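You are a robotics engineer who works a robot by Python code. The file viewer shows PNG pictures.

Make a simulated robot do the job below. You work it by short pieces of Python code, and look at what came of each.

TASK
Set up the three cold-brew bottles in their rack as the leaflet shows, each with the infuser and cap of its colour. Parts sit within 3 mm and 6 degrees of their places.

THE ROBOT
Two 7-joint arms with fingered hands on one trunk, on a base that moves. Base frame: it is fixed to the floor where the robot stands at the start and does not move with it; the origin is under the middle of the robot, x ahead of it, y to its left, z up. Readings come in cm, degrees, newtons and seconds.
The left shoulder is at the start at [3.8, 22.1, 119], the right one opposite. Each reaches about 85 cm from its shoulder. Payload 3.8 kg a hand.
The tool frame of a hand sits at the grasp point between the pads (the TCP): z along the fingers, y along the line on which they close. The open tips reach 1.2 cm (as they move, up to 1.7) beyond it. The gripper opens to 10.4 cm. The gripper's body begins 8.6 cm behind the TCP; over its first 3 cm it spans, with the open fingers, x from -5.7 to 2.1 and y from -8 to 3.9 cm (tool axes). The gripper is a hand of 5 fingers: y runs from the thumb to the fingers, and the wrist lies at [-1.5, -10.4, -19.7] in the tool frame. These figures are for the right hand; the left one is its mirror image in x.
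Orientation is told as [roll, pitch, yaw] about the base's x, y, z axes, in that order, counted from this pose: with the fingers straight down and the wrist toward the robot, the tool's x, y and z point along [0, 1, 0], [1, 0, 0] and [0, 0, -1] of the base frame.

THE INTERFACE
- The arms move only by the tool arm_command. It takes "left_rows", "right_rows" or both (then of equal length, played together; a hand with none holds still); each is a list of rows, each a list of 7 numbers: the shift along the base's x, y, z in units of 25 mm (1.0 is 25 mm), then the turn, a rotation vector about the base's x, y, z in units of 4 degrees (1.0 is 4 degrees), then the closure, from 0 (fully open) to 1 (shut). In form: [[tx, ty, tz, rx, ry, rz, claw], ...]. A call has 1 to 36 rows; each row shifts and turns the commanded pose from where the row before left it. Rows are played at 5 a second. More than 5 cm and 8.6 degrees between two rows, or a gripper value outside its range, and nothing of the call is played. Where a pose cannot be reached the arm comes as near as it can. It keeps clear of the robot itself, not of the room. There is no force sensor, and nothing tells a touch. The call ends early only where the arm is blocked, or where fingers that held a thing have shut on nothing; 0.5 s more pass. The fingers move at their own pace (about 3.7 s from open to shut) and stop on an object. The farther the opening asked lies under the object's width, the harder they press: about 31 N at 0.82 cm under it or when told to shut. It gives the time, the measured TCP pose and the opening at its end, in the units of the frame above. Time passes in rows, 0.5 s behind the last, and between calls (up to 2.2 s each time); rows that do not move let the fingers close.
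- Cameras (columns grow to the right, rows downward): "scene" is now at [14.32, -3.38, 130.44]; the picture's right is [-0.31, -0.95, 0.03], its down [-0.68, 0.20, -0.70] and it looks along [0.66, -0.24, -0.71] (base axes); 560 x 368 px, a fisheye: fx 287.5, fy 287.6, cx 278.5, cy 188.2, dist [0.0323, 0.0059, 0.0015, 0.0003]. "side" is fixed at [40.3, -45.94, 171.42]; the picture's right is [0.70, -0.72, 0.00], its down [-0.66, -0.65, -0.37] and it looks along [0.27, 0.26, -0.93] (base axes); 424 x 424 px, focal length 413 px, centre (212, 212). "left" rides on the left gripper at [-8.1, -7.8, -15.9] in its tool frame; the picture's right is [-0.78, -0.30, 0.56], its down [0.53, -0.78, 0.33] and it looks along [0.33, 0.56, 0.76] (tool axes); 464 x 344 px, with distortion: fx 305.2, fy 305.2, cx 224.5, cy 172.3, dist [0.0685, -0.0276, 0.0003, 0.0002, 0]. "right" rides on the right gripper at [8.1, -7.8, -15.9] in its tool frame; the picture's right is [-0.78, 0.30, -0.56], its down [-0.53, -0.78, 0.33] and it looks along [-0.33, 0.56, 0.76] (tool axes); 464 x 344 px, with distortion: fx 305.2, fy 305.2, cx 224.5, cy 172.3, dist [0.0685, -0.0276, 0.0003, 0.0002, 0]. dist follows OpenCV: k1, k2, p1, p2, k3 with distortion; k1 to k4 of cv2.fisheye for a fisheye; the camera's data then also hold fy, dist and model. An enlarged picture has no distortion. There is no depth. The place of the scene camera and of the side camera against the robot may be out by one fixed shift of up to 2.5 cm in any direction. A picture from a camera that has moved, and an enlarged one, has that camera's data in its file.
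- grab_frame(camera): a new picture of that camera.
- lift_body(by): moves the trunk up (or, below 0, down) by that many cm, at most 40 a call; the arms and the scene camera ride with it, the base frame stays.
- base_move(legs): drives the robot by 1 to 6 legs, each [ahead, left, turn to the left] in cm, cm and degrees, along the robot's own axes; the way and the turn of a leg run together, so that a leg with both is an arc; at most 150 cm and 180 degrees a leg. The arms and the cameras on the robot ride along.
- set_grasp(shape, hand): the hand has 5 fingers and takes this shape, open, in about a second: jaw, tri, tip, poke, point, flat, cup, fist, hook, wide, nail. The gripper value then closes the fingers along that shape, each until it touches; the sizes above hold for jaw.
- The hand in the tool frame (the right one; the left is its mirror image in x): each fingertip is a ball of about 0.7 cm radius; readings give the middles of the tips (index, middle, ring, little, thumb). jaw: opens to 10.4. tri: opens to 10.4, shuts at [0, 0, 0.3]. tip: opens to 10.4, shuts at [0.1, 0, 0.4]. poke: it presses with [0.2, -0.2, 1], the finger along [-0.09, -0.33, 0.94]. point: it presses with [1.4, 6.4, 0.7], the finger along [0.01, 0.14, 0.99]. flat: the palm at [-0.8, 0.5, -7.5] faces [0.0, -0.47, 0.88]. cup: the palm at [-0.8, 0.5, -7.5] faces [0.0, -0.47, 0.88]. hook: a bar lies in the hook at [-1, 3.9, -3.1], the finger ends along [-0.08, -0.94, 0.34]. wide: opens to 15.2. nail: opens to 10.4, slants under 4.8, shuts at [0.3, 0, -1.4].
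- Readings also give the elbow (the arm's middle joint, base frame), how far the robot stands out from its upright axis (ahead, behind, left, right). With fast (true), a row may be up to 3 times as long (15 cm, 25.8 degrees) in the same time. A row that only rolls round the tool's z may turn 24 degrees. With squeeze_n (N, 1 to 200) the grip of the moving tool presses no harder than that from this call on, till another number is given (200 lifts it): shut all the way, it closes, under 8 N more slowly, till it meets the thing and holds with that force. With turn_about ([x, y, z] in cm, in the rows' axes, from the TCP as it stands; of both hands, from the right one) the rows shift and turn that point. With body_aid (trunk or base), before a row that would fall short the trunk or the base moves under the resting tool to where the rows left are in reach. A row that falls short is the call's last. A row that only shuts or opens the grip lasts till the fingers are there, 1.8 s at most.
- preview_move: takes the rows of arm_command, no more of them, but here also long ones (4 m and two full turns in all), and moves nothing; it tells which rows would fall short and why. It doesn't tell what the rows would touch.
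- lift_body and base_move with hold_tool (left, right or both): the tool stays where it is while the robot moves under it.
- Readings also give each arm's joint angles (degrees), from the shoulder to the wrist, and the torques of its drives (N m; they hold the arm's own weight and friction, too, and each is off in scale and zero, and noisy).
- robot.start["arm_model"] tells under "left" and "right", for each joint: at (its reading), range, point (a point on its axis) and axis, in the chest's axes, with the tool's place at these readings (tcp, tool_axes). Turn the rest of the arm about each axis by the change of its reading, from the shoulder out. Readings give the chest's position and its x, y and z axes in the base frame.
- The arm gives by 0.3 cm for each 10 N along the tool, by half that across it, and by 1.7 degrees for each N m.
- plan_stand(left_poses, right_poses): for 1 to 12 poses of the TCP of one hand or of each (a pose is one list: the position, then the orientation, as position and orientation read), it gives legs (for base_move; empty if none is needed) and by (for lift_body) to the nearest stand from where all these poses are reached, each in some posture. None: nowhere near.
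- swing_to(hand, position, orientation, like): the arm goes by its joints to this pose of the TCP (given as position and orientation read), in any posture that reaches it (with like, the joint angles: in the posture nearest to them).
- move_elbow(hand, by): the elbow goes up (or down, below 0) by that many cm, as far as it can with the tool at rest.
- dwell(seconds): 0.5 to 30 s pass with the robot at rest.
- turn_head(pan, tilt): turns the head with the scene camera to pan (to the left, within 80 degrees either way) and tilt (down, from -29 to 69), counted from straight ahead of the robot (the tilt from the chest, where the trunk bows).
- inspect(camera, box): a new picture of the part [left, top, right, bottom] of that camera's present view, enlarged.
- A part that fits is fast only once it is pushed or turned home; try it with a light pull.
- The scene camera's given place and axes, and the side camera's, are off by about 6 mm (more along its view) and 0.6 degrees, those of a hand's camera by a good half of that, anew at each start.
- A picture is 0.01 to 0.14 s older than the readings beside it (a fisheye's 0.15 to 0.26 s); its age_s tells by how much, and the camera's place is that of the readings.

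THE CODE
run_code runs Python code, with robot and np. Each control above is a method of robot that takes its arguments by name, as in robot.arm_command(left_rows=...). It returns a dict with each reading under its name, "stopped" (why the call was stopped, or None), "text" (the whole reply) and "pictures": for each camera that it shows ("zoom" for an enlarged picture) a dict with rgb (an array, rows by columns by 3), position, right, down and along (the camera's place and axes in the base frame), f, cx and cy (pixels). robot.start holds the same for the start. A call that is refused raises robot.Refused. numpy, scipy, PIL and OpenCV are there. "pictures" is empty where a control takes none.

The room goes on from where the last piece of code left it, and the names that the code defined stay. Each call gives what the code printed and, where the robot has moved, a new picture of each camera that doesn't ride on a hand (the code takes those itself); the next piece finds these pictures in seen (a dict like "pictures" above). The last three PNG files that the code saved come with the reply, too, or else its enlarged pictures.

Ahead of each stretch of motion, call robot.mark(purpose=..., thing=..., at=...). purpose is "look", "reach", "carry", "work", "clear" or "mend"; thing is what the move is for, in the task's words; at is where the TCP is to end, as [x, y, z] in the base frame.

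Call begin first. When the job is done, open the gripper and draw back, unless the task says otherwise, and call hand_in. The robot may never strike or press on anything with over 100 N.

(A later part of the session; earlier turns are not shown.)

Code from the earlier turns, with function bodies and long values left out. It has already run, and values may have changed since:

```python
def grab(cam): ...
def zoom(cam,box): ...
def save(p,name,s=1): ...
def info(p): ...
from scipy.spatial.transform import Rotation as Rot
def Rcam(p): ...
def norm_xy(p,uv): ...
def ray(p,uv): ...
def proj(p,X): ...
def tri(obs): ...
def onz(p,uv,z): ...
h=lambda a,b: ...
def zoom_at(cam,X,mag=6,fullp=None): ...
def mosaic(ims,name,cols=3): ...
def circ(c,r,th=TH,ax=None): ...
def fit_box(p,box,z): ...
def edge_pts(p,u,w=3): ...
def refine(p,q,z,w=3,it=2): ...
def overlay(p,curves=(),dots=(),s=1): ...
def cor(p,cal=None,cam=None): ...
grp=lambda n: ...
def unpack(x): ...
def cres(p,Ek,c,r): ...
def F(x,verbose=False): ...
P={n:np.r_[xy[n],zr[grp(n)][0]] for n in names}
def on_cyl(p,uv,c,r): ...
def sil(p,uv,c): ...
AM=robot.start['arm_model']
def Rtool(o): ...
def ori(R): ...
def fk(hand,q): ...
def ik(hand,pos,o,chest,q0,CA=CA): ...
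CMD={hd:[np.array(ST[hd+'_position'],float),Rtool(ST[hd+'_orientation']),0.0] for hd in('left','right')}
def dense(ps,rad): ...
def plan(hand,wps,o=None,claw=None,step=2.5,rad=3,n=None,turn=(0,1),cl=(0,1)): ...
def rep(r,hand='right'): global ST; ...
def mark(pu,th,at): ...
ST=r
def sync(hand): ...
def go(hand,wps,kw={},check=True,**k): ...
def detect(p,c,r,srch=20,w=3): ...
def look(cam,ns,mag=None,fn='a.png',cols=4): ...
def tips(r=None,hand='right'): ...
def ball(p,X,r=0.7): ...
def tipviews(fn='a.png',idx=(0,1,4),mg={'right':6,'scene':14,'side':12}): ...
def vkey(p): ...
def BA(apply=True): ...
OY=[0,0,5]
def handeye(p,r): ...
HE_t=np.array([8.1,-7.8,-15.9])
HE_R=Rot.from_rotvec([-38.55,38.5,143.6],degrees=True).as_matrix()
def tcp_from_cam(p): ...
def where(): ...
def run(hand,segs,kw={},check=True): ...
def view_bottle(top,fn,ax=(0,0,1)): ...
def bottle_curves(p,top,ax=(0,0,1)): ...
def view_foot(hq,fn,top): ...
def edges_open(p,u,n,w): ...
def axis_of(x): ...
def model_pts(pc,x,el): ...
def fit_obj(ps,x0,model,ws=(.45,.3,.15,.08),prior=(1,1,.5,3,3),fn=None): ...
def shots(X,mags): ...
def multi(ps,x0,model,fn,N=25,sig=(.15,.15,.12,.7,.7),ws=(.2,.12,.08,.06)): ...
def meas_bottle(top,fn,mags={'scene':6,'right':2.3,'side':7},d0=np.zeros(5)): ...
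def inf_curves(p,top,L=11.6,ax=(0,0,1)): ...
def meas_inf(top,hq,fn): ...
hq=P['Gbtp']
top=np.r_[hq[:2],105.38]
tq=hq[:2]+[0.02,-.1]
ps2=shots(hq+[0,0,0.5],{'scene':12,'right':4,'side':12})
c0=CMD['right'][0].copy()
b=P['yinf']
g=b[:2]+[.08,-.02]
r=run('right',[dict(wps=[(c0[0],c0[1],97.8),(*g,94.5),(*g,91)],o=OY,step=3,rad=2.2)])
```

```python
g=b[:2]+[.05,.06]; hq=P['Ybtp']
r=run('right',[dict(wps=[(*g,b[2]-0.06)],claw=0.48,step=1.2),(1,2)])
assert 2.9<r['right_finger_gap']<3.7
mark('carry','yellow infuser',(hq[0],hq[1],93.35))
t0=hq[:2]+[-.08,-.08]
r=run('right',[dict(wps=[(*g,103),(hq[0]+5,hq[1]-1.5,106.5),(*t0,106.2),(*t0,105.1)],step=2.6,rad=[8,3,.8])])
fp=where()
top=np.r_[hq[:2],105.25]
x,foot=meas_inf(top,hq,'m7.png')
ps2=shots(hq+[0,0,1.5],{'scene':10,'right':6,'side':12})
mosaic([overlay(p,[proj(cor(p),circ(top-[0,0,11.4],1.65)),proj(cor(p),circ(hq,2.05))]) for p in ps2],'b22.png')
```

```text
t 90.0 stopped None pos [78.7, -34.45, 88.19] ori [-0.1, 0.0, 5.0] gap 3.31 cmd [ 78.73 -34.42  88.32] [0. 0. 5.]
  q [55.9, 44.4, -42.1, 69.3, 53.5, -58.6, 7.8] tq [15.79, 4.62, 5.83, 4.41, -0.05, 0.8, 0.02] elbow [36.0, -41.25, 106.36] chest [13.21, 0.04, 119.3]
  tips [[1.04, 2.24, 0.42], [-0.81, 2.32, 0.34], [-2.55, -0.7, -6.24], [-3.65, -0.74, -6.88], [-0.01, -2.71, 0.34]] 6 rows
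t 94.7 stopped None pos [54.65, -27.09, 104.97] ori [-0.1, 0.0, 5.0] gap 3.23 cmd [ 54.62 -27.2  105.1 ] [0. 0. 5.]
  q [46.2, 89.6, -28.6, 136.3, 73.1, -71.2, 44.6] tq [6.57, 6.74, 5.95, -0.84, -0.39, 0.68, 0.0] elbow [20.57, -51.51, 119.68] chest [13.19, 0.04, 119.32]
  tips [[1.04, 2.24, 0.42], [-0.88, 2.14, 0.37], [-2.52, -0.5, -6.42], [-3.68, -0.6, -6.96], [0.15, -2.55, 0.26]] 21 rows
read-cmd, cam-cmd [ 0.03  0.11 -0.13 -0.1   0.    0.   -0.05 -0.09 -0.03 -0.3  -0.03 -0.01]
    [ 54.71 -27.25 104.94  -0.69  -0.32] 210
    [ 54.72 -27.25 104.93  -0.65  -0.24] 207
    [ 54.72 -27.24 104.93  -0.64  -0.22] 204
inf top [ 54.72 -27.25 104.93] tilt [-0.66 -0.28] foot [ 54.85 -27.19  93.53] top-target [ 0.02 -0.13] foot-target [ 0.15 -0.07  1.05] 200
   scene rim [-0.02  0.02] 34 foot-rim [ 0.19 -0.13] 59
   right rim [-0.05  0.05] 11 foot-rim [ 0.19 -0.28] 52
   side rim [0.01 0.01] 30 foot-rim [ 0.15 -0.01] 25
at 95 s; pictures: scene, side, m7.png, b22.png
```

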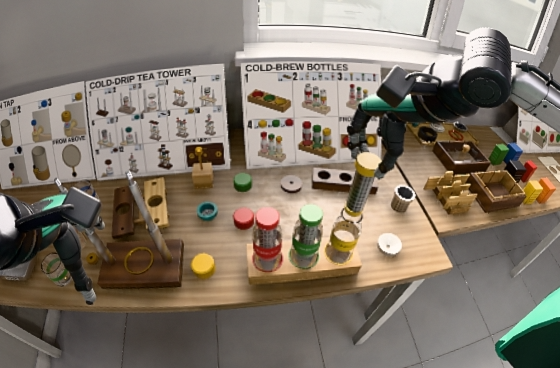

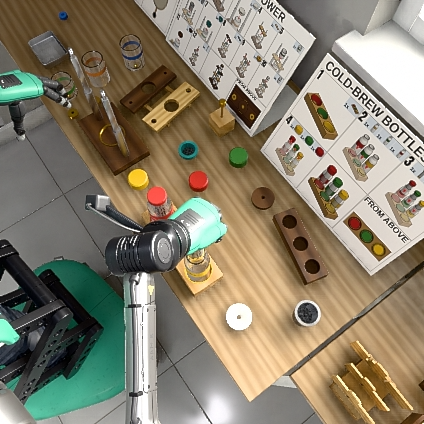

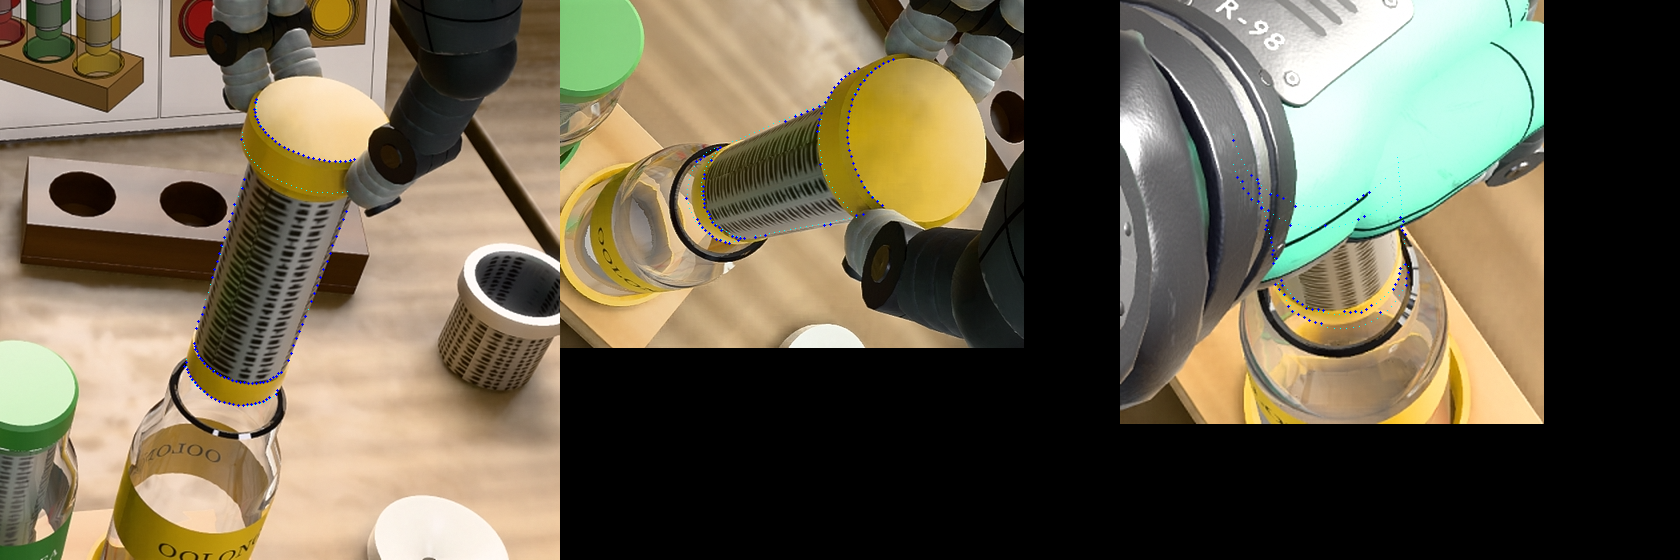

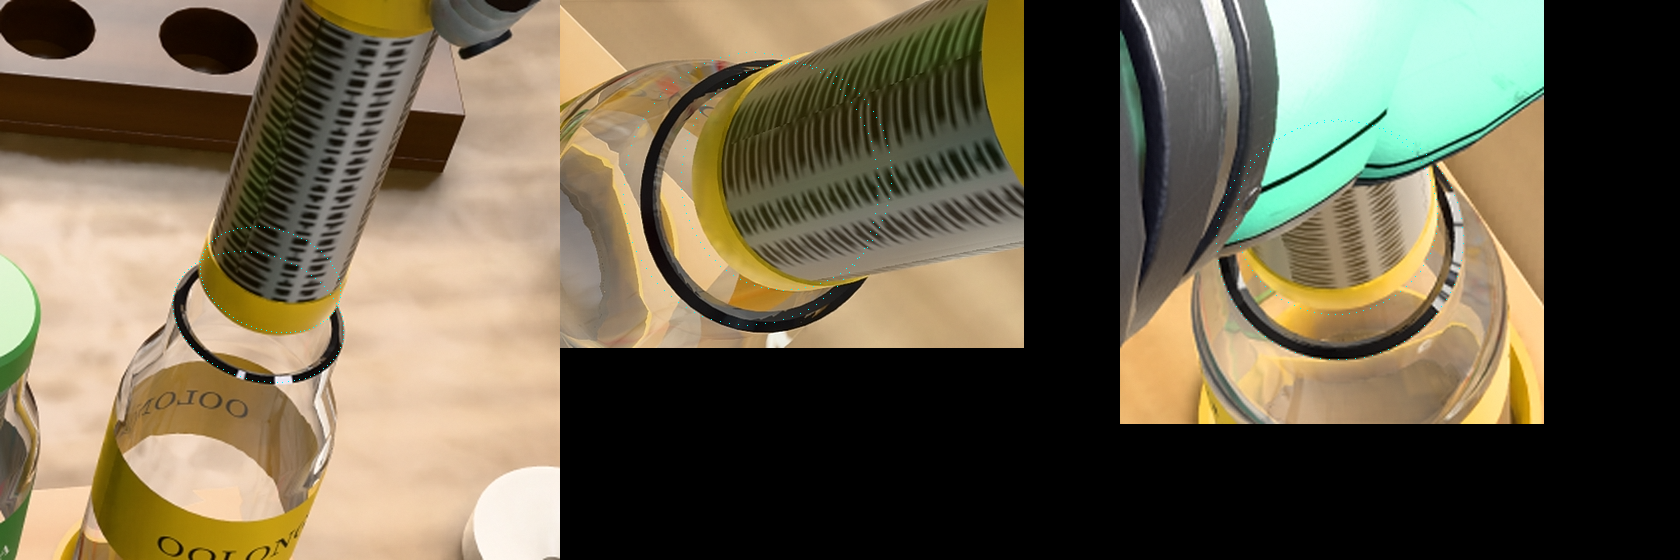

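```python
def register(p,c,model):
    best=None
    for dx in(-.2,-.1,0,.1,.2):
        for dy in(-.2,-.1,0,.1,.2):
            y,n=fit_obj([p],np.r_[c+[dx,dy,0],0,0],model,ws=(.1,.06,.04),prior=(.5,.5,.001,.01,.01))
            if best is None or n>best[1]: best=(y,n)
    d=best[0][:3]-c; print('  reg',p['cam'],d,best[1]); return d
def shifted(p,d): q=dict(p); q['position']=np.array(p['position'])-d; return q
ds=[register(p,hq,[('c',0,2.05,-110,0),('c',0,2.05,0,110)]) for p in ps2]
pr=[shifted(p,d) for p,d in zip(ps2,ds)]
x,n=multi(pr,np.r_[top-[0,0,11.4],-.7,-.2],[('c',0,1.65,-85,85),('c',-1.2,1.6,-70,70),('l',-4,-1.3,1.6,1),('l',-4,-1.3,1.6,-1)],'m8.png',sig=(.08,.08,.1,.3,.3),ws=(.12,.08,.05)); print(x[:3]-hq,x[3:],n)
```

```text
reg scene [-0.03  0.02 -0.  ] 64
  reg right [ 0.03 -0.26  0.  ] 65
  reg side [0.01 0.   0.  ] 60
    [ 54.73 -27.08  93.9   -3.42   2.69] 177
    [ 54.73 -27.08  93.89  -3.15   2.4 ] 174
    [ 54.73 -27.08  93.89  -3.16   2.32] 173
[0.03 0.04 1.42] [-3.49  2.75] 184
at 95 s; pictures: m8.png
```

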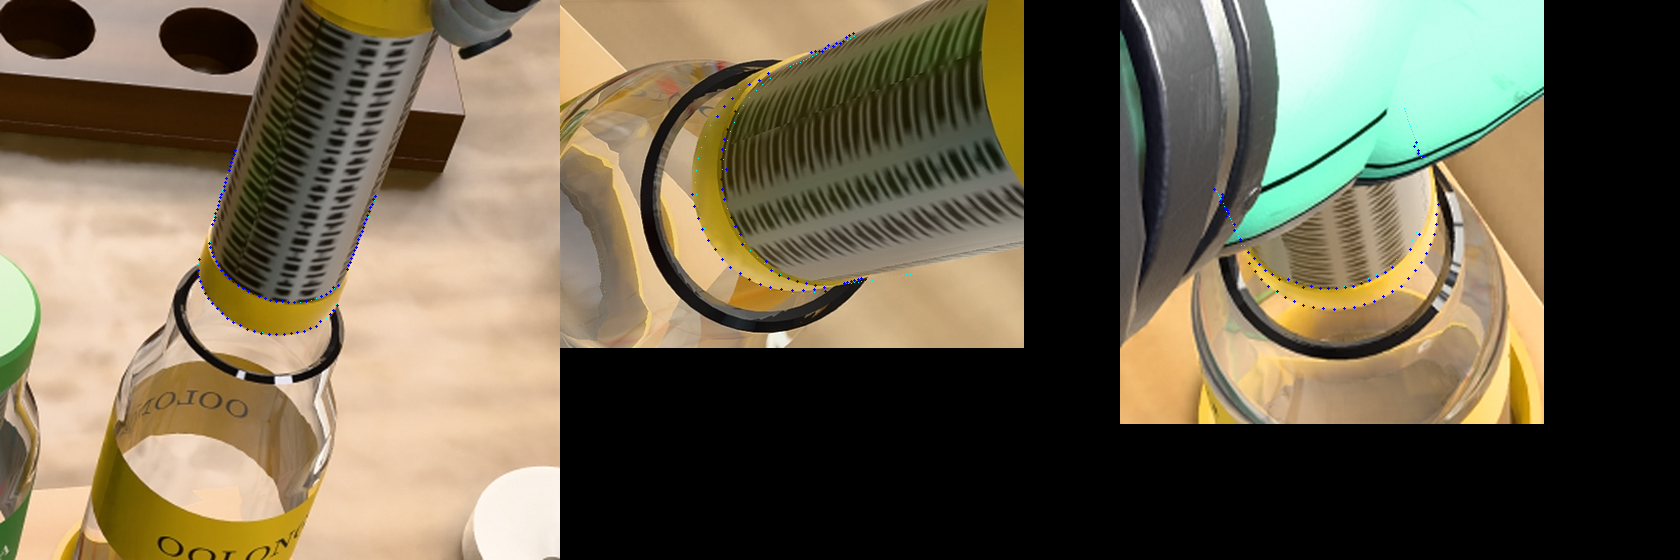

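```python
tq=t0+[-.05,-.03]; tf=t0+[.07,.02]
r=run('right',[dict(wps=[(*tq,104.6),(*tq,102.4)],step=0.7,rad=.3)])
ps2=shots(hq+[0,0,1],{'scene':10,'right':6,'side':12})
mosaic([overlay(p,inf_curves(p,np.r_[hq[:2],102.6])[3:]) for p in ps2],'b23.png')
assert r['right_position'][2]<102.5 and r['right_joint torques'][5]>0.45
r=run('right',[dict(wps=[(*tf,93.32)],step=1.2)])
fp=where()
ps2=shots(hq+[0,0,0.5],{'scene':12,'right':4,'side':12})
mosaic([overlay(p,inf_curves(p,np.r_[hq[:2],93.6])) for p in ps2],'c23.png')
```

```text
t 96.3 stopped None pos [54.61, -27.15, 102.33] ori [-0.1, -0.1, 5.0] gap 3.23 cmd [ 54.57 -27.23 102.4 ] [0. 0. 5.]
  q [43.1, 91.7, -31.6, 137.5, 69.3, -66.0, 46.6] tq [6.24, 6.6, 6.15, -0.5, -0.55, 0.46, 0.05] elbow [19.8, -51.43, 119.97] chest [13.19, 0.04, 119.32]
  tips [[0.93, 2.32, 0.37], [-0.93, 2.23, 0.37], [-2.52, -0.5, -6.42], [-3.75, -0.5, -7.02], [0.0, -2.62, 0.34]] 6 rows
t 98.7 stopped None pos [54.75, -27.06, 93.39] ori [-0.1, -0.2, 4.9] gap 3.23 cmd [ 54.69 -27.18  93.32] [0. 0. 5.]
  q [33.9, 89.2, -40.3, 135.9, 51.8, -56.6, 52.7] tq [4.09, 6.6, 3.67, 0.73, -0.24, 0.14, 0.01] elbow [20.6, -51.41, 117.96] chest [13.06, -0.06, 119.38]
  tips [[0.93, 2.32, 0.37], [-0.93, 2.23, 0.37], [-2.52, -0.5, -6.42], [-3.75, -0.5, -7.02], [0.0, -2.62, 0.34]] 11 rows
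read-cmd, cam-cmd [ 0.06  0.12  0.07 -0.1  -0.2  -0.1   0.04 -0.03 -0.   -0.13 -0.16  0.  ]
at 99 s; pictures: scene, side, b23.png, c23.png
```

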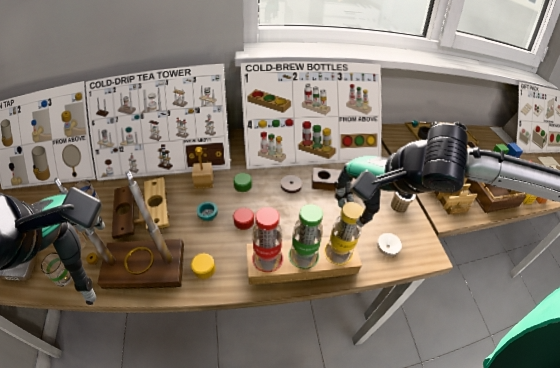

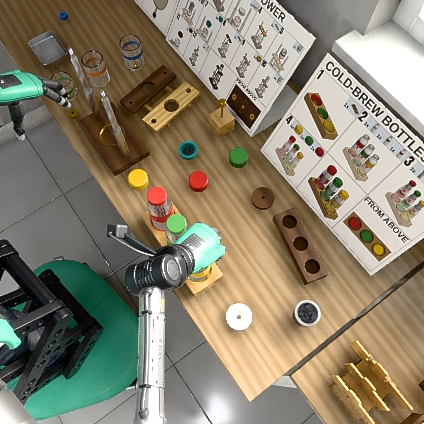

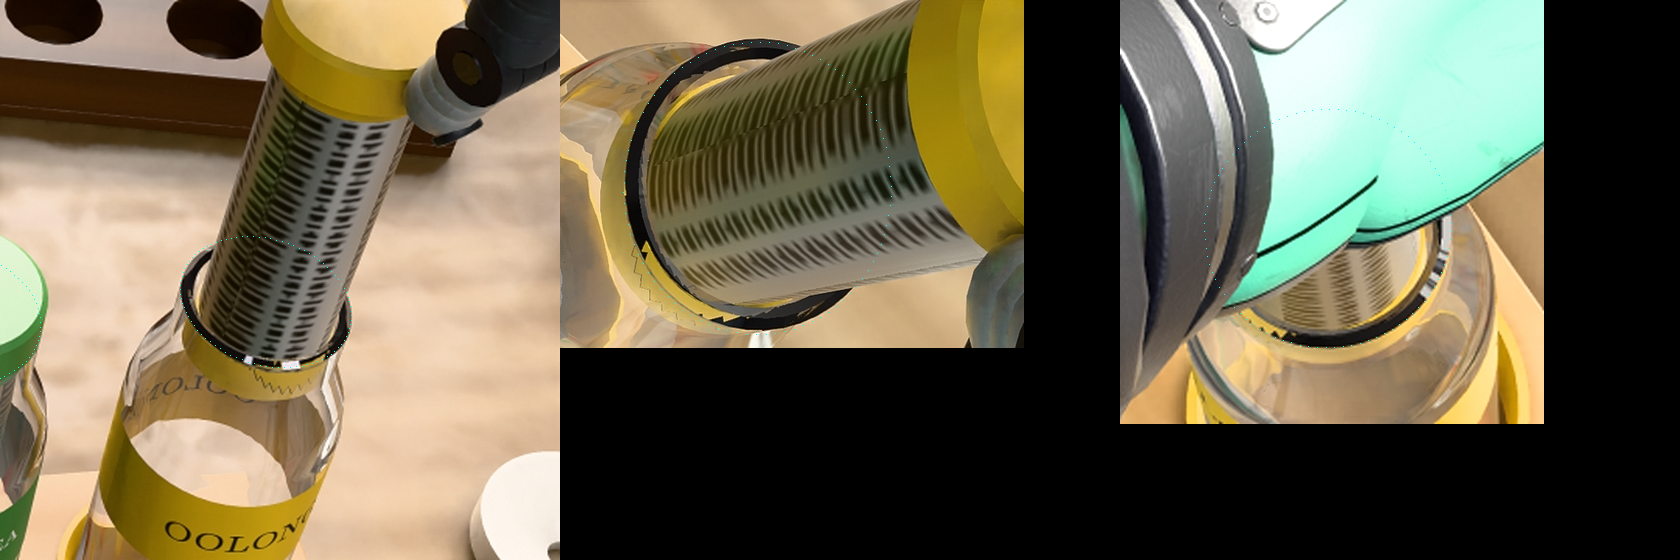

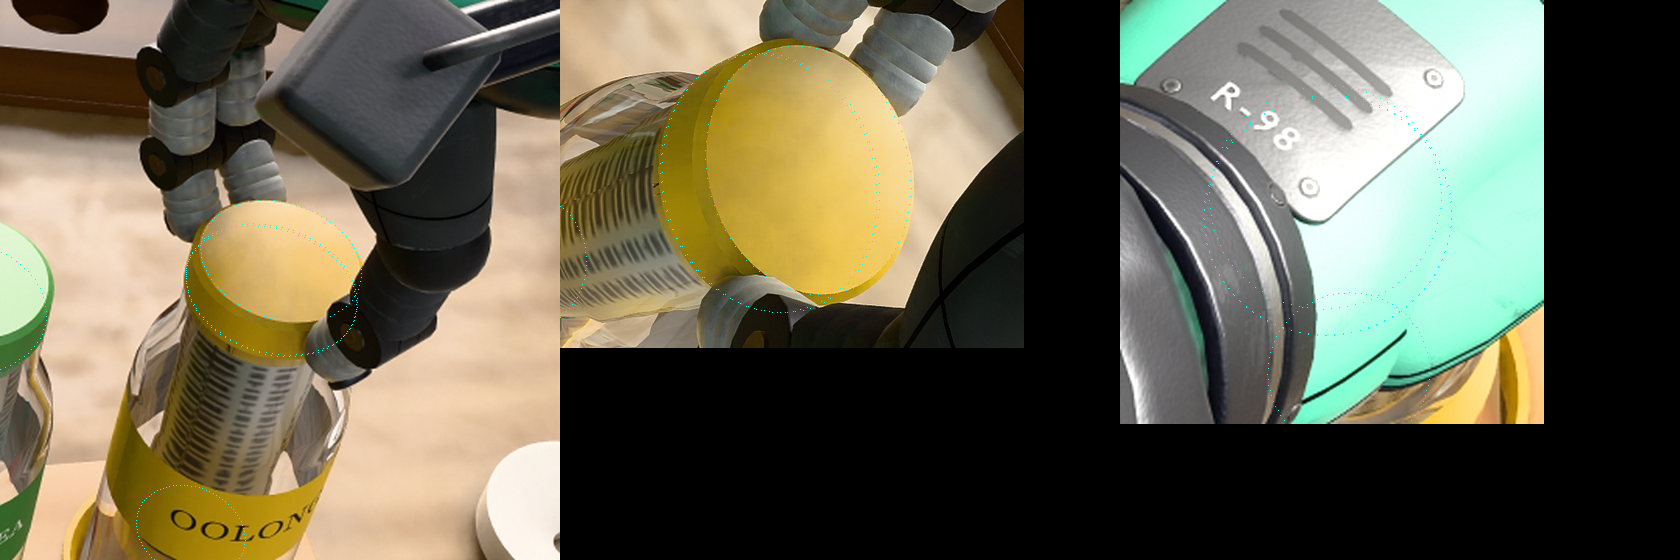

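```python
def cyl_pts(a,b,r,n=14,m=8):
    a=np.array(a,float);b=np.array(b,float);ax=b-a
    e=np.cross(ax,[.3,.5,.81]);e/=np.linalg.norm(e);f=np.cross(ax/np.linalg.norm(ax),e);th=np.linspace(0,2*np.pi,n,endpoint=False)
    return np.concatenate([a+t*ax+r*(np.outer(np.cos(th),e)+np.outer(np.sin(th),f)) for t in np.linspace(0,1,m)])
def fk_full(q,chest,CA):
    m=AM['right']; R=np.eye(3); t=np.zeros(3); ps=[];axs=[]
    for i in range(7):
        a=np.array(m['axis'][i]);a=a/np.linalg.norm(a);p=np.array(m['point'][i]); ps.append(R@p+t);axs.append(R@a)
        Ri=Rot.from_rotvec(a*np.radians(q[i]-m['at'][i])).as_matrix(); t=t+R@(p-Ri@p); R=R@Ri
    return CA@(R@np.array(m['tcp'])+t)+chest,CA@R@np.array(m['tool_axes']).T,np.array(ps)@CA.T+chest,np.array(axs)@CA.T
def body(q,chest,CA):
    t,R,ps,axs=fk_full(q,chest,CA); w=ps[5]; c=t+R@HE_t; al=(R@HE_R)[:,2]
    return {'wrist':cyl_pts(w-4.2*axs[5],w+4.2*axs[5],3.0),'fore':cyl_pts(ps[4],w,2.5,m=25),'flange':cyl_pts(w+2*axs[6],w+9*axs[6],3.5),'cam':cyl_pts(c+.3*al,c-2.8*al,2.2,m=4),'stalk':cyl_pts(c-2.5*al,w+4*axs[6],.9)}
ch=np.array(ST['chest position']); CAn=np.array(ST['chest axes']).T
bd=body(ST['right_joint angles'],ch,CAn)
ims=[]
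for c in('side','scene'):
    p=zoom_at(c,bd['wrist'].mean(0)+[0,4,0],2.5,cor(grab(c),cam=c)); ims.append(overlay(p,[proj(cor(p),v) for v in bd.values()]))
mosaic(ims,'arm.png',2)
def clear(Pn,tops=(93.6,93.6,93.6)):
    d=[]
    for c,r,zt in [(P[n][:2],2.5,zt) for n,zt in zip(('Rbtp','Gbtp','Ybtp'),tops)]+[((63.8,8.5),.9,104)]:
        d.append(np.hypot(np.maximum(np.linalg.norm(Pn[:,:2]-c,axis=1)-r,0),np.maximum(Pn[:,2]-zt,0)).min())
    return min(d)
def track(q,pos,R):
    for i in range(6):
        t,Rq,ps,axs=fk_full(q,ch,CAn); e=np.r_[pos-t,Rot.from_matrix(R@Rq.T).as_rotvec()*30]
        J=np.r_[np.cross(axs,t-ps).T,axs.T*30]; q=q+np.degrees(J.T@np.linalg.solve(J@J.T+.5*np.eye(6),e))
    return q,np.linalg.norm(e)
def simulate(q,p0,Ra,rows,vb=False):
    q=np.array(q,float);p=p0.copy();R=Ra.copy();best={}
    for rw in rows:
        p=p+2.5*np.array(rw[:3]);R=Rot.from_rotvec(np.array(rw[3:6])*4,degrees=True).as_matrix()@R
        q,e=track(q,p,R); cl={k:clear(v) for k,v in body(q,ch,CAn).items()}
        hb=np.array([[x,y,z] for x in np.linspace(-5.8,2.4,5) for y,z in[(-8,-11.6),(-8,-8.6),(-6.8,-5),(-6,-2),(-5.5,1),(0,-5),(5.5,1),(6.5,-3)] if z<-3 or abs(x)<2.5])@R.T+p; cl['hand']=clear(hb)
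        for k in cl: best[k]=min(best.get(k,99),cl[k])
        if vb: print(p,q.round(0),{k:round(v,1) for k,v in cl.items()})
    return q,e,{k:round(float(v),1) for k,v in best.items()},fk_full(q,ch,CAn)[2][3]
c0=CMD['right'][0].copy()
for n,yaws in(('gcap',(-10,5,20,30)),('rcap',(20,70,85,100,115)),('ycap',(-20,-10,5,15))):
    for yw in yaws:
        b=P[n]; rows,end,Q=plan('right',[(c0[0],c0[1],98),(b[0],b[1],98),(b[0],b[1],77.9)],o=[0,0,yw],turn=(.05,.65))
        print(n,yw,*simulate(ST['right_joint angles'],c0,CMD['right'][1],rows))
```

```text
gcap -10 [ 64.94   6.48 -57.58  34.48  25.13 -50.01  44.24] 4.5494914475313046e-10 {'wrist': 9.0, 'fore': 4.4, 'flange': 11.4, 'cam': 14.0, 'stalk': 14.5, 'hand': 3.0} [ 43.09 -22.93 105.48]
gcap 5 [ 64.13   9.14 -55.13  35.52  36.31 -44.7   21.78] 4.6015340097885597e-10 {'wrist': 9.4, 'fore': 4.3, 'flange': 11.6, 'cam': 13.2, 'stalk': 13.9, 'hand': 3.0} [ 42.88 -24.36 105.24]
gcap 20 [ 65.66   8.07 -51.33  28.78  52.04 -41.82  -7.65] 1.4996783178254807e-08 {'wrist': 11.2, 'fore': 4.8, 'flange': 11.6, 'cam': 10.6, 'stalk': 11.8, 'hand': 3.0} [ 43.34 -23.93 106.07]
gcap 30 [ 71.41   1.74 -45.88  10.92  65.31 -40.92 -35.77] 0.09028595233802714 {'wrist': 13.4, 'fore': 6.1, 'flange': 11.6, 'cam': 9.4, 'stalk': 10.6, 'hand': 3.0} [ 44.6  -20.88 108.95]
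rcap 20 [ 47.78  30.65 -56.98  82.6   35.14 -53.93  25.84] 1.2771609469056873e-13 {'wrist': 0.0, 'fore': 1.7, 'flange': 1.0, 'cam': 3.0, 'stalk': 2.0, 'hand': 3.0} [ 36.01 -34.88 100.58]
rcap 70 [ 53.9   24.36 -51.1   60.25  78.52 -61.17 -54.37] 2.3573867714936954e-12 {'wrist': 7.9, 'fore': 2.6, 'flange': 7.8, 'cam': 0.0, 'stalk': 2.0, 'hand': 3.0} [ 38.9  -32.07 102.11]
rcap 85 [ 58.96  18.88 -51.37  47.38  84.68 -69.92 -74.53] 2.229195089883807e-11 {'wrist': 10.7, 'fore': 3.5, 'flange': 9.2, 'cam': 1.6, 'stalk': 3.2, 'hand': 3.0} [ 40.96 -29.38 103.6 ]
rcap 100 [ 66.84   9.66 -52.99  26.5   87.93 -78.87 -96.06] 3.3851655038069985e-08 {'wrist': 13.4, 'fore': 5.4, 'flange': 10.5, 'cam': 3.7, 'stalk': 5.5, 'hand': 3.0} [ 43.52 -24.69 106.57]
rcap 115 [  68.8     7.79  -57.13   24.25   89.01  -87.25 -107.59] 6.628416676092643 {'wrist': 10.6, 'fore': 5.9, 'flange': 7.0, 'cam': 2.8, 'stalk': 5.5, 'hand': 3.0} [ 43.93 -23.61 107.29]
ycap -20 [ 49.83  14.81 -74.97  91.76   9.24 -91.4   89.42] 5.277317877471338e-14 {'wrist': 8.2, 'fore': 7.6, 'flange': 6.3, 'cam': 4.9, 'stalk': 7.2, 'hand': 3.0} [ 37.84 -26.83  98.83]
ycap -10 [ 49.13  18.22 -74.47  94.89  10.01 -85.12  81.08] 2.564501358855376e-14 {'wrist': 9.3, 'fore': 7.3, 'flange': 6.9, 'cam': 6.3, 'stalk': 8.5, 'hand': 3.0} [ 37.39 -28.55  98.84]
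ycap 5 [ 47.61  22.64 -72.42  97.99  12.92 -75.25  66.81] 3.284335063470336e-14 {'wrist': 7.1, 'fore': 6.5, 'flange': 5.6, 'cam': 8.2, 'stalk': 9.5, 'hand': 3.0} [ 36.52 -30.77  98.81]
ycap 15 [ 46.51  24.97 -70.43  98.91  16.59 -68.81  55.86] 5.4067964212155707e-14 {'wrist': 5.5, 'fore': 5.6, 'flange': 4.6, 'cam': 9.5, 'stalk': 8.3, 'hand': 3.0} [ 35.95 -31.93  98.8 ]
at 99 s; pictures: arm.png
```

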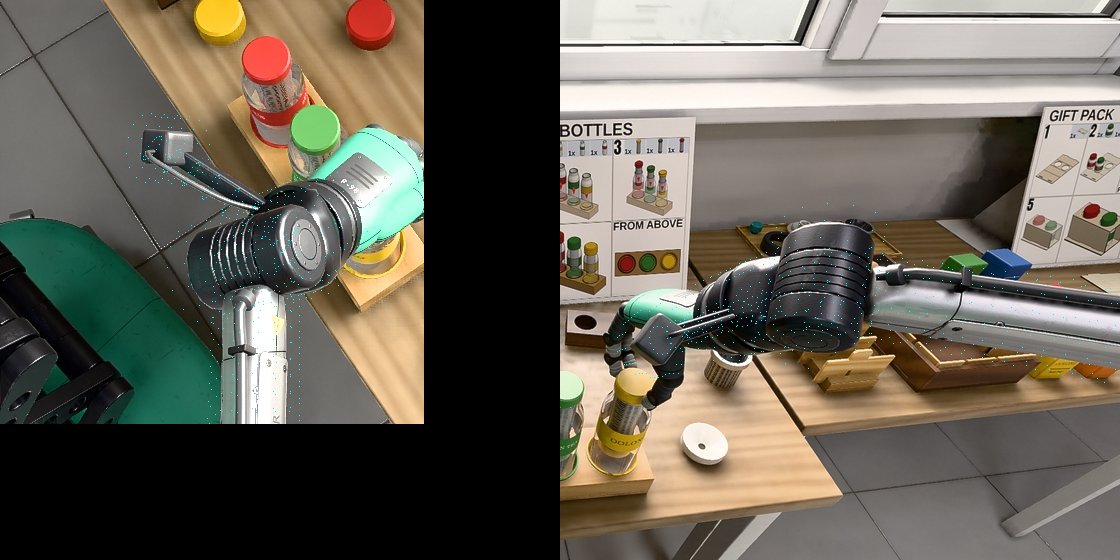

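```python
b=P['rcap']
for yw in (-30,-45,-55,-65,-80,92):
    rows,end,Q=plan('right',[(c0[0],c0[1],98),(b[0],b[1],98),(b[0],b[1],78.0)],o=[0,0,yw],turn=(.08,.7),rad=[2.2,6],step=3)
    print(yw,len(rows),*simulate(ST['right_joint angles'],c0,CMD['right'][1],rows))
    pv=robot.preview_move(right_rows=rows); print('   ',pv['text'][:200])
print(pv.keys())
```

```text
-30 22 [ 51.83  19.71 -63.1   77.75  12.09 -82.17  81.59] 9.309720981575028e-14 {'wrist': 2.7, 'fore': 1.7, 'flange': 1.7, 'cam': 5.1, 'stalk': 4.8, 'hand': 1.5} [ 38.51 -29.49 100.38]
    every row is in reach
right fingertips at the last pose, as now bent (base frame): [[74.1, -10.6, 77.5], [73.1, -12.2, 77.5], [70.0, -12.2, 84.4], [69.4, -13.2, 84.9], [69.4, -9.0, 77.6]]
-45 22 [ 53.63  14.14 -63.02  70.98  10.59 -90.24  93.1 ] 1.907365320085579e-13 {'wrist': 5.3, 'fore': 1.9, 'flange': 3.7, 'cam': 6.8, 'stalk': 7.0, 'hand': 2.8} [ 39.52 -26.7  100.68]
    every row is in reach
right fingertips at the last pose, as now bent (base frame): [[73.9, -11.3, 77.5], [72.6, -12.5, 77.5], [69.6, -11.7, 84.4], [68.7, -12.5, 84.9], [69.8, -8.4, 77.6]]
-55 22 [ 54.91  10.01 -62.17  65.11  10.09 -94.73 100.11] 5.450712926314893e-13 {'wrist': 5.4, 'fore': 2.0, 'flange': 4.9, 'cam': 8.6, 'stalk': 8.5, 'hand': 3.0} [ 40.13 -24.62 101.05]
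    every row is in reach
right fingertips at the last pose, as now bent (base frame): [[73.7, -11.6, 77.5], [72.2, -12.6, 77.5], [69.3, -11.3, 84.4], [68.4, -12.0, 84.9], [70.2, -8.1, 77.6]]
-65 23 [ 56.45   5.59 -60.79  58.02   9.9  -98.32 106.81] 1.7250364989595614e-12 {'wrist': 4.2, 'fore': 2.3, 'flange': 5.9, 'cam': 10.7, 'stalk': 9.8, 'hand': 3.0} [ 40.72 -22.4  101.66]
    every row is in reach
right fingertips at the last pose, as now bent (base frame): [[73.5, -12.0, 77.4], [71.8, -12.6, 77.4], [69.2, -10.9, 84.4], [68.1, -11.4, 84.9], [70.6, -7.9, 77.5]]
-80 28 [  59.83   -1.8   -57.78   44.25   10.14 -101.43  116.49] 2.6149080533658936e-11 {'wrist': 3.8, 'fore': 3.2, 'flange': 7.3, 'cam': 13.2, 'stalk': 10.4, 'hand': 3.0} [ 41.61 -18.7  103.31]
    every row is in reach
right fingertips at the last pose, as now bent (base frame): [[73.0, -12.4, 77.4], [71.2, -12.6, 77.4], [69.2, -10.2, 84.4], [68.0, -10.4, 84.9], [71.2, -7.7, 77.5]]
92 29 [ 62.07  15.54 -51.99  39.75  86.51 -74.2  -83.74] 1.4390452241248e-10 {'wrist': 12.0, 'fore': 4.3, 'flange': 9.8, 'cam': 2.5, 'stalk': 4.2, 'hand': 3.0} [ 42.07 -27.69 104.69]
    every row is in reach
right fingertips at the last pose, as now bent (base frame): [[70.7, -7.9, 77.4], [72.5, -8.0, 77.4], [74.2, -10.6, 84.3], [75.4, -10.6, 84.8], [71.8, -12.8, 77.5]]
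dict_keys(['stopped', 'text', 'every row is in reach', 'right fingertips at the last pose, as now bent (base frame)', 'pictures'])
at 99 s; pictures: scene, side
```

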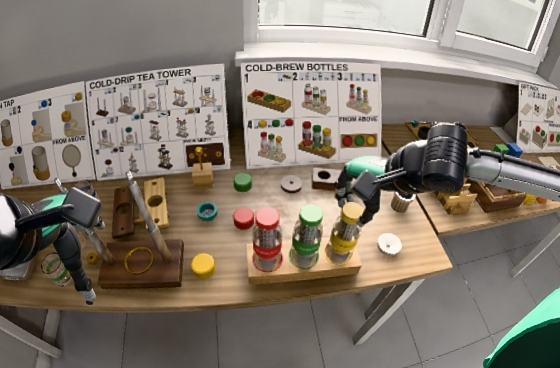

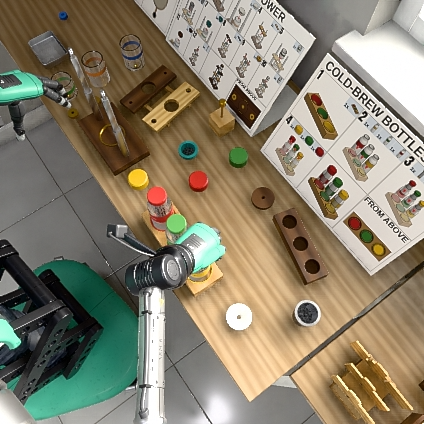

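```python
mark('clear','yellow infuser',c0)
r=run('right',[(0.42,1)])
b=P['rcap']; g=b[:2]+[.08,-.03]
mark('reach','red cap',(*g,78.1))
seg=dict(wps=[(c0[0],c0[1],98.2),(*g,98),(*g,81.5)],o=[0,0,92],claw=0.32,turn=(.1,.8),rad=[2.2,6],step=3)
rows,_,_=plan('right',**seg); print(simulate(ST['right_joint angles'],c0,CMD['right'][1],rows))
r=run('right',[seg])
fp=where()
print({k:round(clear(v),1) for k,v in body(r['right_joint angles'],ch,CAn).items()})
P['Yins']=np.r_[P['Ybtp'][:2],93.6]
o5=look('right',['rcap','gcap'],fn='a24.png',cols=3)
o6=look('scene',['Rins','Gins','Yins'],fn='b24.png',cols=4)
```

```text
t 100.4 stopped None pos [54.85, -27.08, 93.19] ori [-0.1, 0.0, 5.0] gap 6.08 cmd [ 54.69 -27.18  93.32] [0. 0. 5.]
  q [33.6, 89.1, -40.5, 135.9, 51.4, -56.4, 52.9] tq [7.07, 7.87, 6.06, 1.28, -0.48, 0.47, 0.02] elbow [20.32, -51.38, 117.56] chest [13.21, -0.07, 119.34]
  tips [[0.91, 3.71, 0.48], [-0.9, 3.67, 0.38], [-2.41, -0.68, -5.66], [-3.64, -0.76, -6.33], [-0.04, -3.82, 0.24]] 1 rows
(array([ 62.93,  18.57, -51.57,  46.83,  86.44, -76.81, -78.52]), np.float64(2.2225063594506323e-11), {'wrist': 13.6, 'fore': 6.3, 'flange': 10.0, 'cam': 4.1, 'stalk': 6.3, 'hand': 3.0}, array([ 42.  , -29.22, 105.26]))
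t 105.7 stopped None pos [71.8, -10.4, 81.29] ori [-0.1, -0.1, 91.9] gap 7.18 cmd [ 71.71 -10.35  81.5 ] [ 0.  0. 92.]
  q [62.5, 18.9, -51.1, 47.6, 86.2, -76.7, -78.2] tq [16.61, 0.06, 4.08, 4.78, 0.61, 0.2, 0.08] elbow [42.01, -29.07, 104.98] chest [13.24, -0.06, 119.29]
  tips [[0.88, 4.24, 0.34], [-0.87, 4.26, 0.41], [-2.53, -0.74, -5.46], [-3.54, -0.76, -6.18], [-0.1, -4.25, 0.28]] 25 rows
read-cmd, cam-cmd [ 0.09 -0.05 -0.21 -0.1  -0.1  -0.1   0.12 -0.27 -0.23 -0.2  -0.15 -0.26]
{'wrist': np.float64(13.5), 'fore': np.float64(6.2), 'flange': np.float64(9.9), 'cam': np.float64(4.0), 'stalk': np.float64(6.2)}
right rcap seen [ 71.6  -10.52   2.2 ] diff [-0.02 -0.2  -0.01] 77
gcap out of view
scene Rins seen [ 57.93 -12.23   1.9 ] diff [ 0.05 -0.02  0.  ] 87
scene Gins seen [ 56.43 -19.73   1.91] diff [ 0.02 -0.05  0.01] 77
scene Yins seen [ 54.74 -27.1    1.91] diff [0.04 0.02 0.01] 84
at 106 s; pictures: scene, side, a24.png
```

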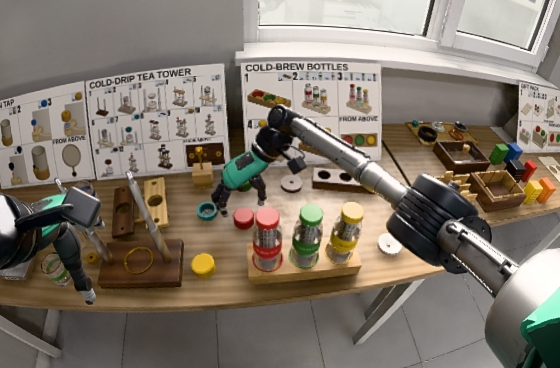

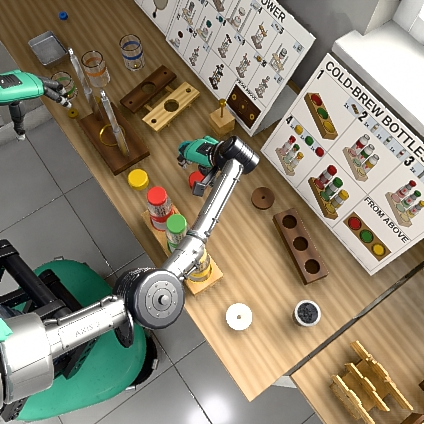

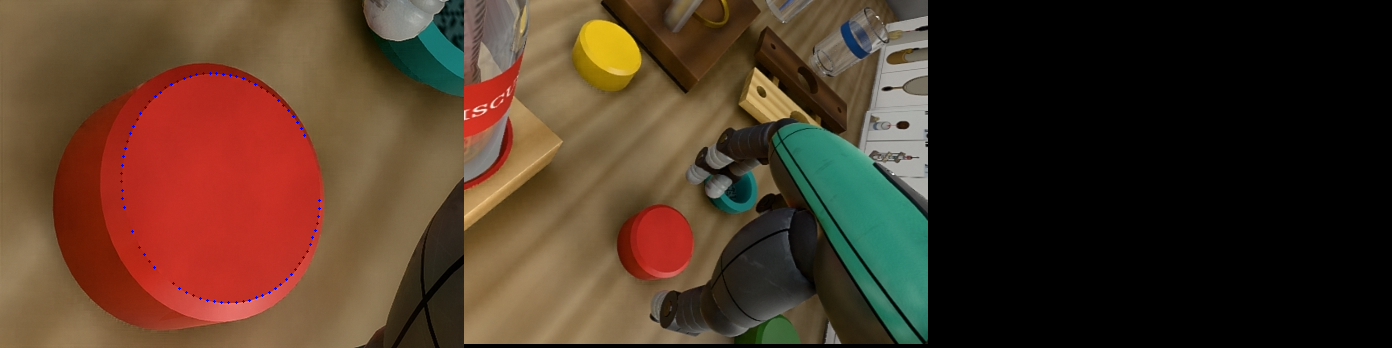

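```python
g=g+[-.17,.08]
r=run('right',[dict(wps=[(*g,78.1)],claw=0.39,step=1.2),(1,2)],kw=dict(squeeze_n=25))
fp=where()
print({k:round(clear(v),1) for k,v in body(r['right_joint angles'],ch,CAn).items()})
MC=[('c',0,2.2,-100,40),('c',0.3,2.5,-90,40),('c',2.5,2.5,-75,35)]
def toolview(p):
    q=dict(p); Rt=Rtool([0,0,0]); q['position']=Rt@HE_t; q['right'],q['down'],q['along']=(Rt@HE_R).T; return q
def inhand_cap(fn):
    p=zoom('right',[150,180,290,295]); p['cam']='right'; q=toolview(p)
    x,n=multi([q],np.r_[0,0,0.8,0,0],MC+[('c',0,2.2,130,260)],fn,sig=(.1,.1,.15,1,1),N=30,ws=(.15,.1,.06,.04)); print('cap in hand',x,n); return x
xh=inhand_cap('h1.png')
ps=shots(b,{'scene':10,'side':10}); mosaic(ps,'b25.png',2)
```

```text
t 108.7 stopped None pos [71.47, -10.18, 77.9] ori [-0.1, 0.0, 91.9] gap 3.71 cmd [ 71.54 -10.27  78.1 ] [ 0.  0. 92.]
  q [61.0, 16.2, -51.1, 41.9, 85.6, -74.1, -82.6] tq [17.14, 0.0, 3.71, 4.8, 0.75, 0.06, 0.03] elbow [41.93, -27.96, 104.3] chest [13.24, -0.06, 119.29]
  tips [[0.88, 2.47, 0.41], [-0.94, 2.7, 0.43], [-2.41, -0.66, -6.09], [-3.64, -0.67, -6.72], [-0.04, -3.11, 0.26]] 6 rows
read-cmd, cam-cmd [-0.07  0.09 -0.2  -0.1   0.   -0.1  -0.04 -0.01 -0.28 -0.15 -0.06 -0.34]
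{'wrist': np.float64(11.6), 'fore': np.float64(4.1), 'flange': np.float64(9.5), 'cam': np.float64(2.2), 'stalk': np.float64(3.9)}
    [-0.22 -0.02  1.08  1.08 -1.01] 105
    [-0.22 -0.02  1.07  1.   -1.01] 104
    [-0.22 -0.02  1.08  1.02 -1.02] 104
cap in hand [-0.22 -0.02  1.07  1.04 -1.01] 103
at 109 s; pictures: scene, side, h1.png, b25.png
```

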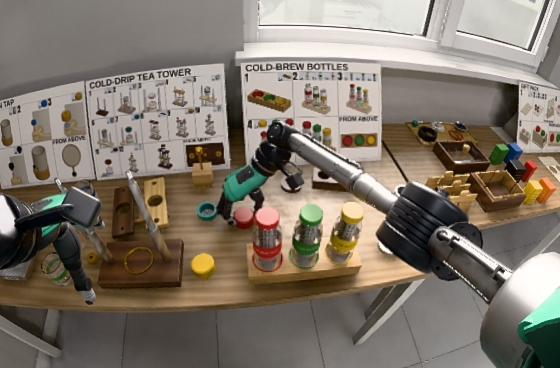

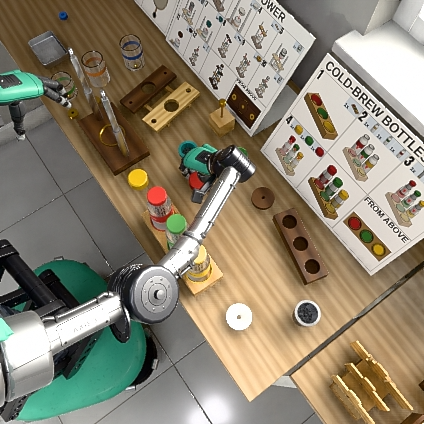

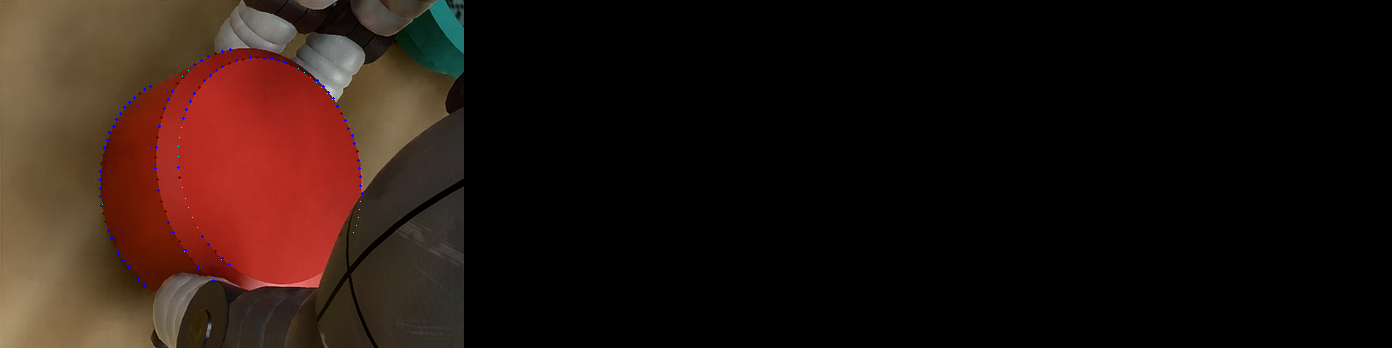

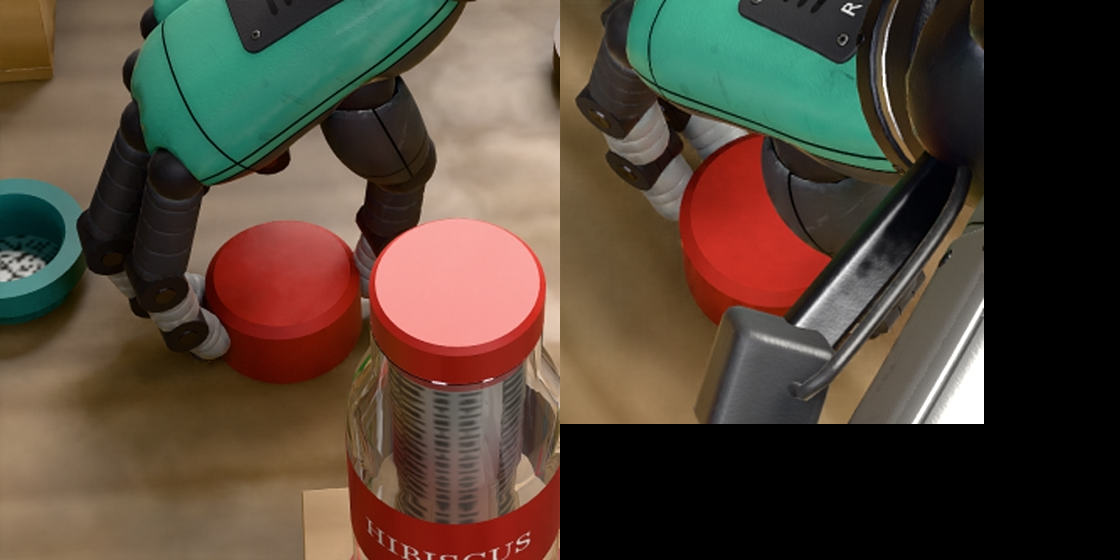

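```python
P['Rins'][:2]=[57.92,-12.2]; P['Gins'][:2]=[56.42,-19.68]; P['Yins'][:2]=[54.72,-27.1]
hq=P['Rins']; t0=hq[:2]+[.1,0]
seg=dict(wps=[(*g,98.5),(*t0,98.2),(*t0,96.3)],o=OY,turn=(.22,.9),rad=[7,1.6],step=2.6)
rows,_,_=plan('right',**seg); sim=simulate(ST['right_joint angles'],CMD['right'][0],CMD['right'][1],rows); print(sim)
assert min(v for k,v in sim[2].items() if k!='hand')>2
mark('carry','red cap',(*t0,93.1))
r=run('right',[seg])
fp=where()
xh=inhand_cap('h2.png')
def cap_curves(p,top,hq):
    pc=cor(p); return [proj(pc,circ(top-[0,0,d],rr)) for d,rr in((0,2.2),(2.5,2.5))]+[proj(pc,circ(hq,1.9))]
ps=shots(hq+[0,0,1.3],{'scene':11,'right':3.2,'side':11})
mosaic([overlay(p,cap_curves(p,np.r_[hq[:2],97.05],hq)) for p in ps],'b26.png')
```

```text
(array([ 51.88,  48.65, -50.64, 129.96,  38.15, -90.82,  57.21]), np.float64(3.324292543944565e-14), {'wrist': 12.0, 'fore': 4.3, 'flange': 9.7, 'cam': 2.5, 'stalk': 4.2, 'hand': 3.3}, array([ 33.59, -42.55, 105.88]))
t 114.4 stopped None pos [58.16, -12.15, 96.03] ori [-0.1, -0.2, 5.1] gap 3.63 cmd [ 58.02 -12.2   96.3 ] [0. 0. 5.]
  q [52.1, 49.3, -51.2, 130.3, 38.3, -90.3, 57.5] tq [10.53, 2.9, 5.84, 2.74, -0.72, 0.53, 0.0] elbow [33.97, -42.7, 105.9] chest [13.22, -0.06, 119.33]
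  tips [[0.88, 2.47, 0.41], [-0.94, 2.7, 0.43], [-2.47, -0.41, -6.63], [-3.66, -0.54, -7.0], [-0.04, -3.13, 0.29]] 26 rows
read-cmd, cam-cmd [ 0.14  0.05 -0.27 -0.1  -0.2   0.1  -0.   -0.1  -0.27 -0.06 -0.01  0.05]
    [-0.23 -0.03  1.14  1.54 -0.98] 85
    [-0.2  -0.05  1.09  1.13 -0.86] 84
    [-0.2  -0.06  1.08  1.07 -0.86] 84
cap in hand [-0.21 -0.04  1.11  1.28 -0.92] 87
at 114 s; pictures: scene, side, h2.png, b26.png
```

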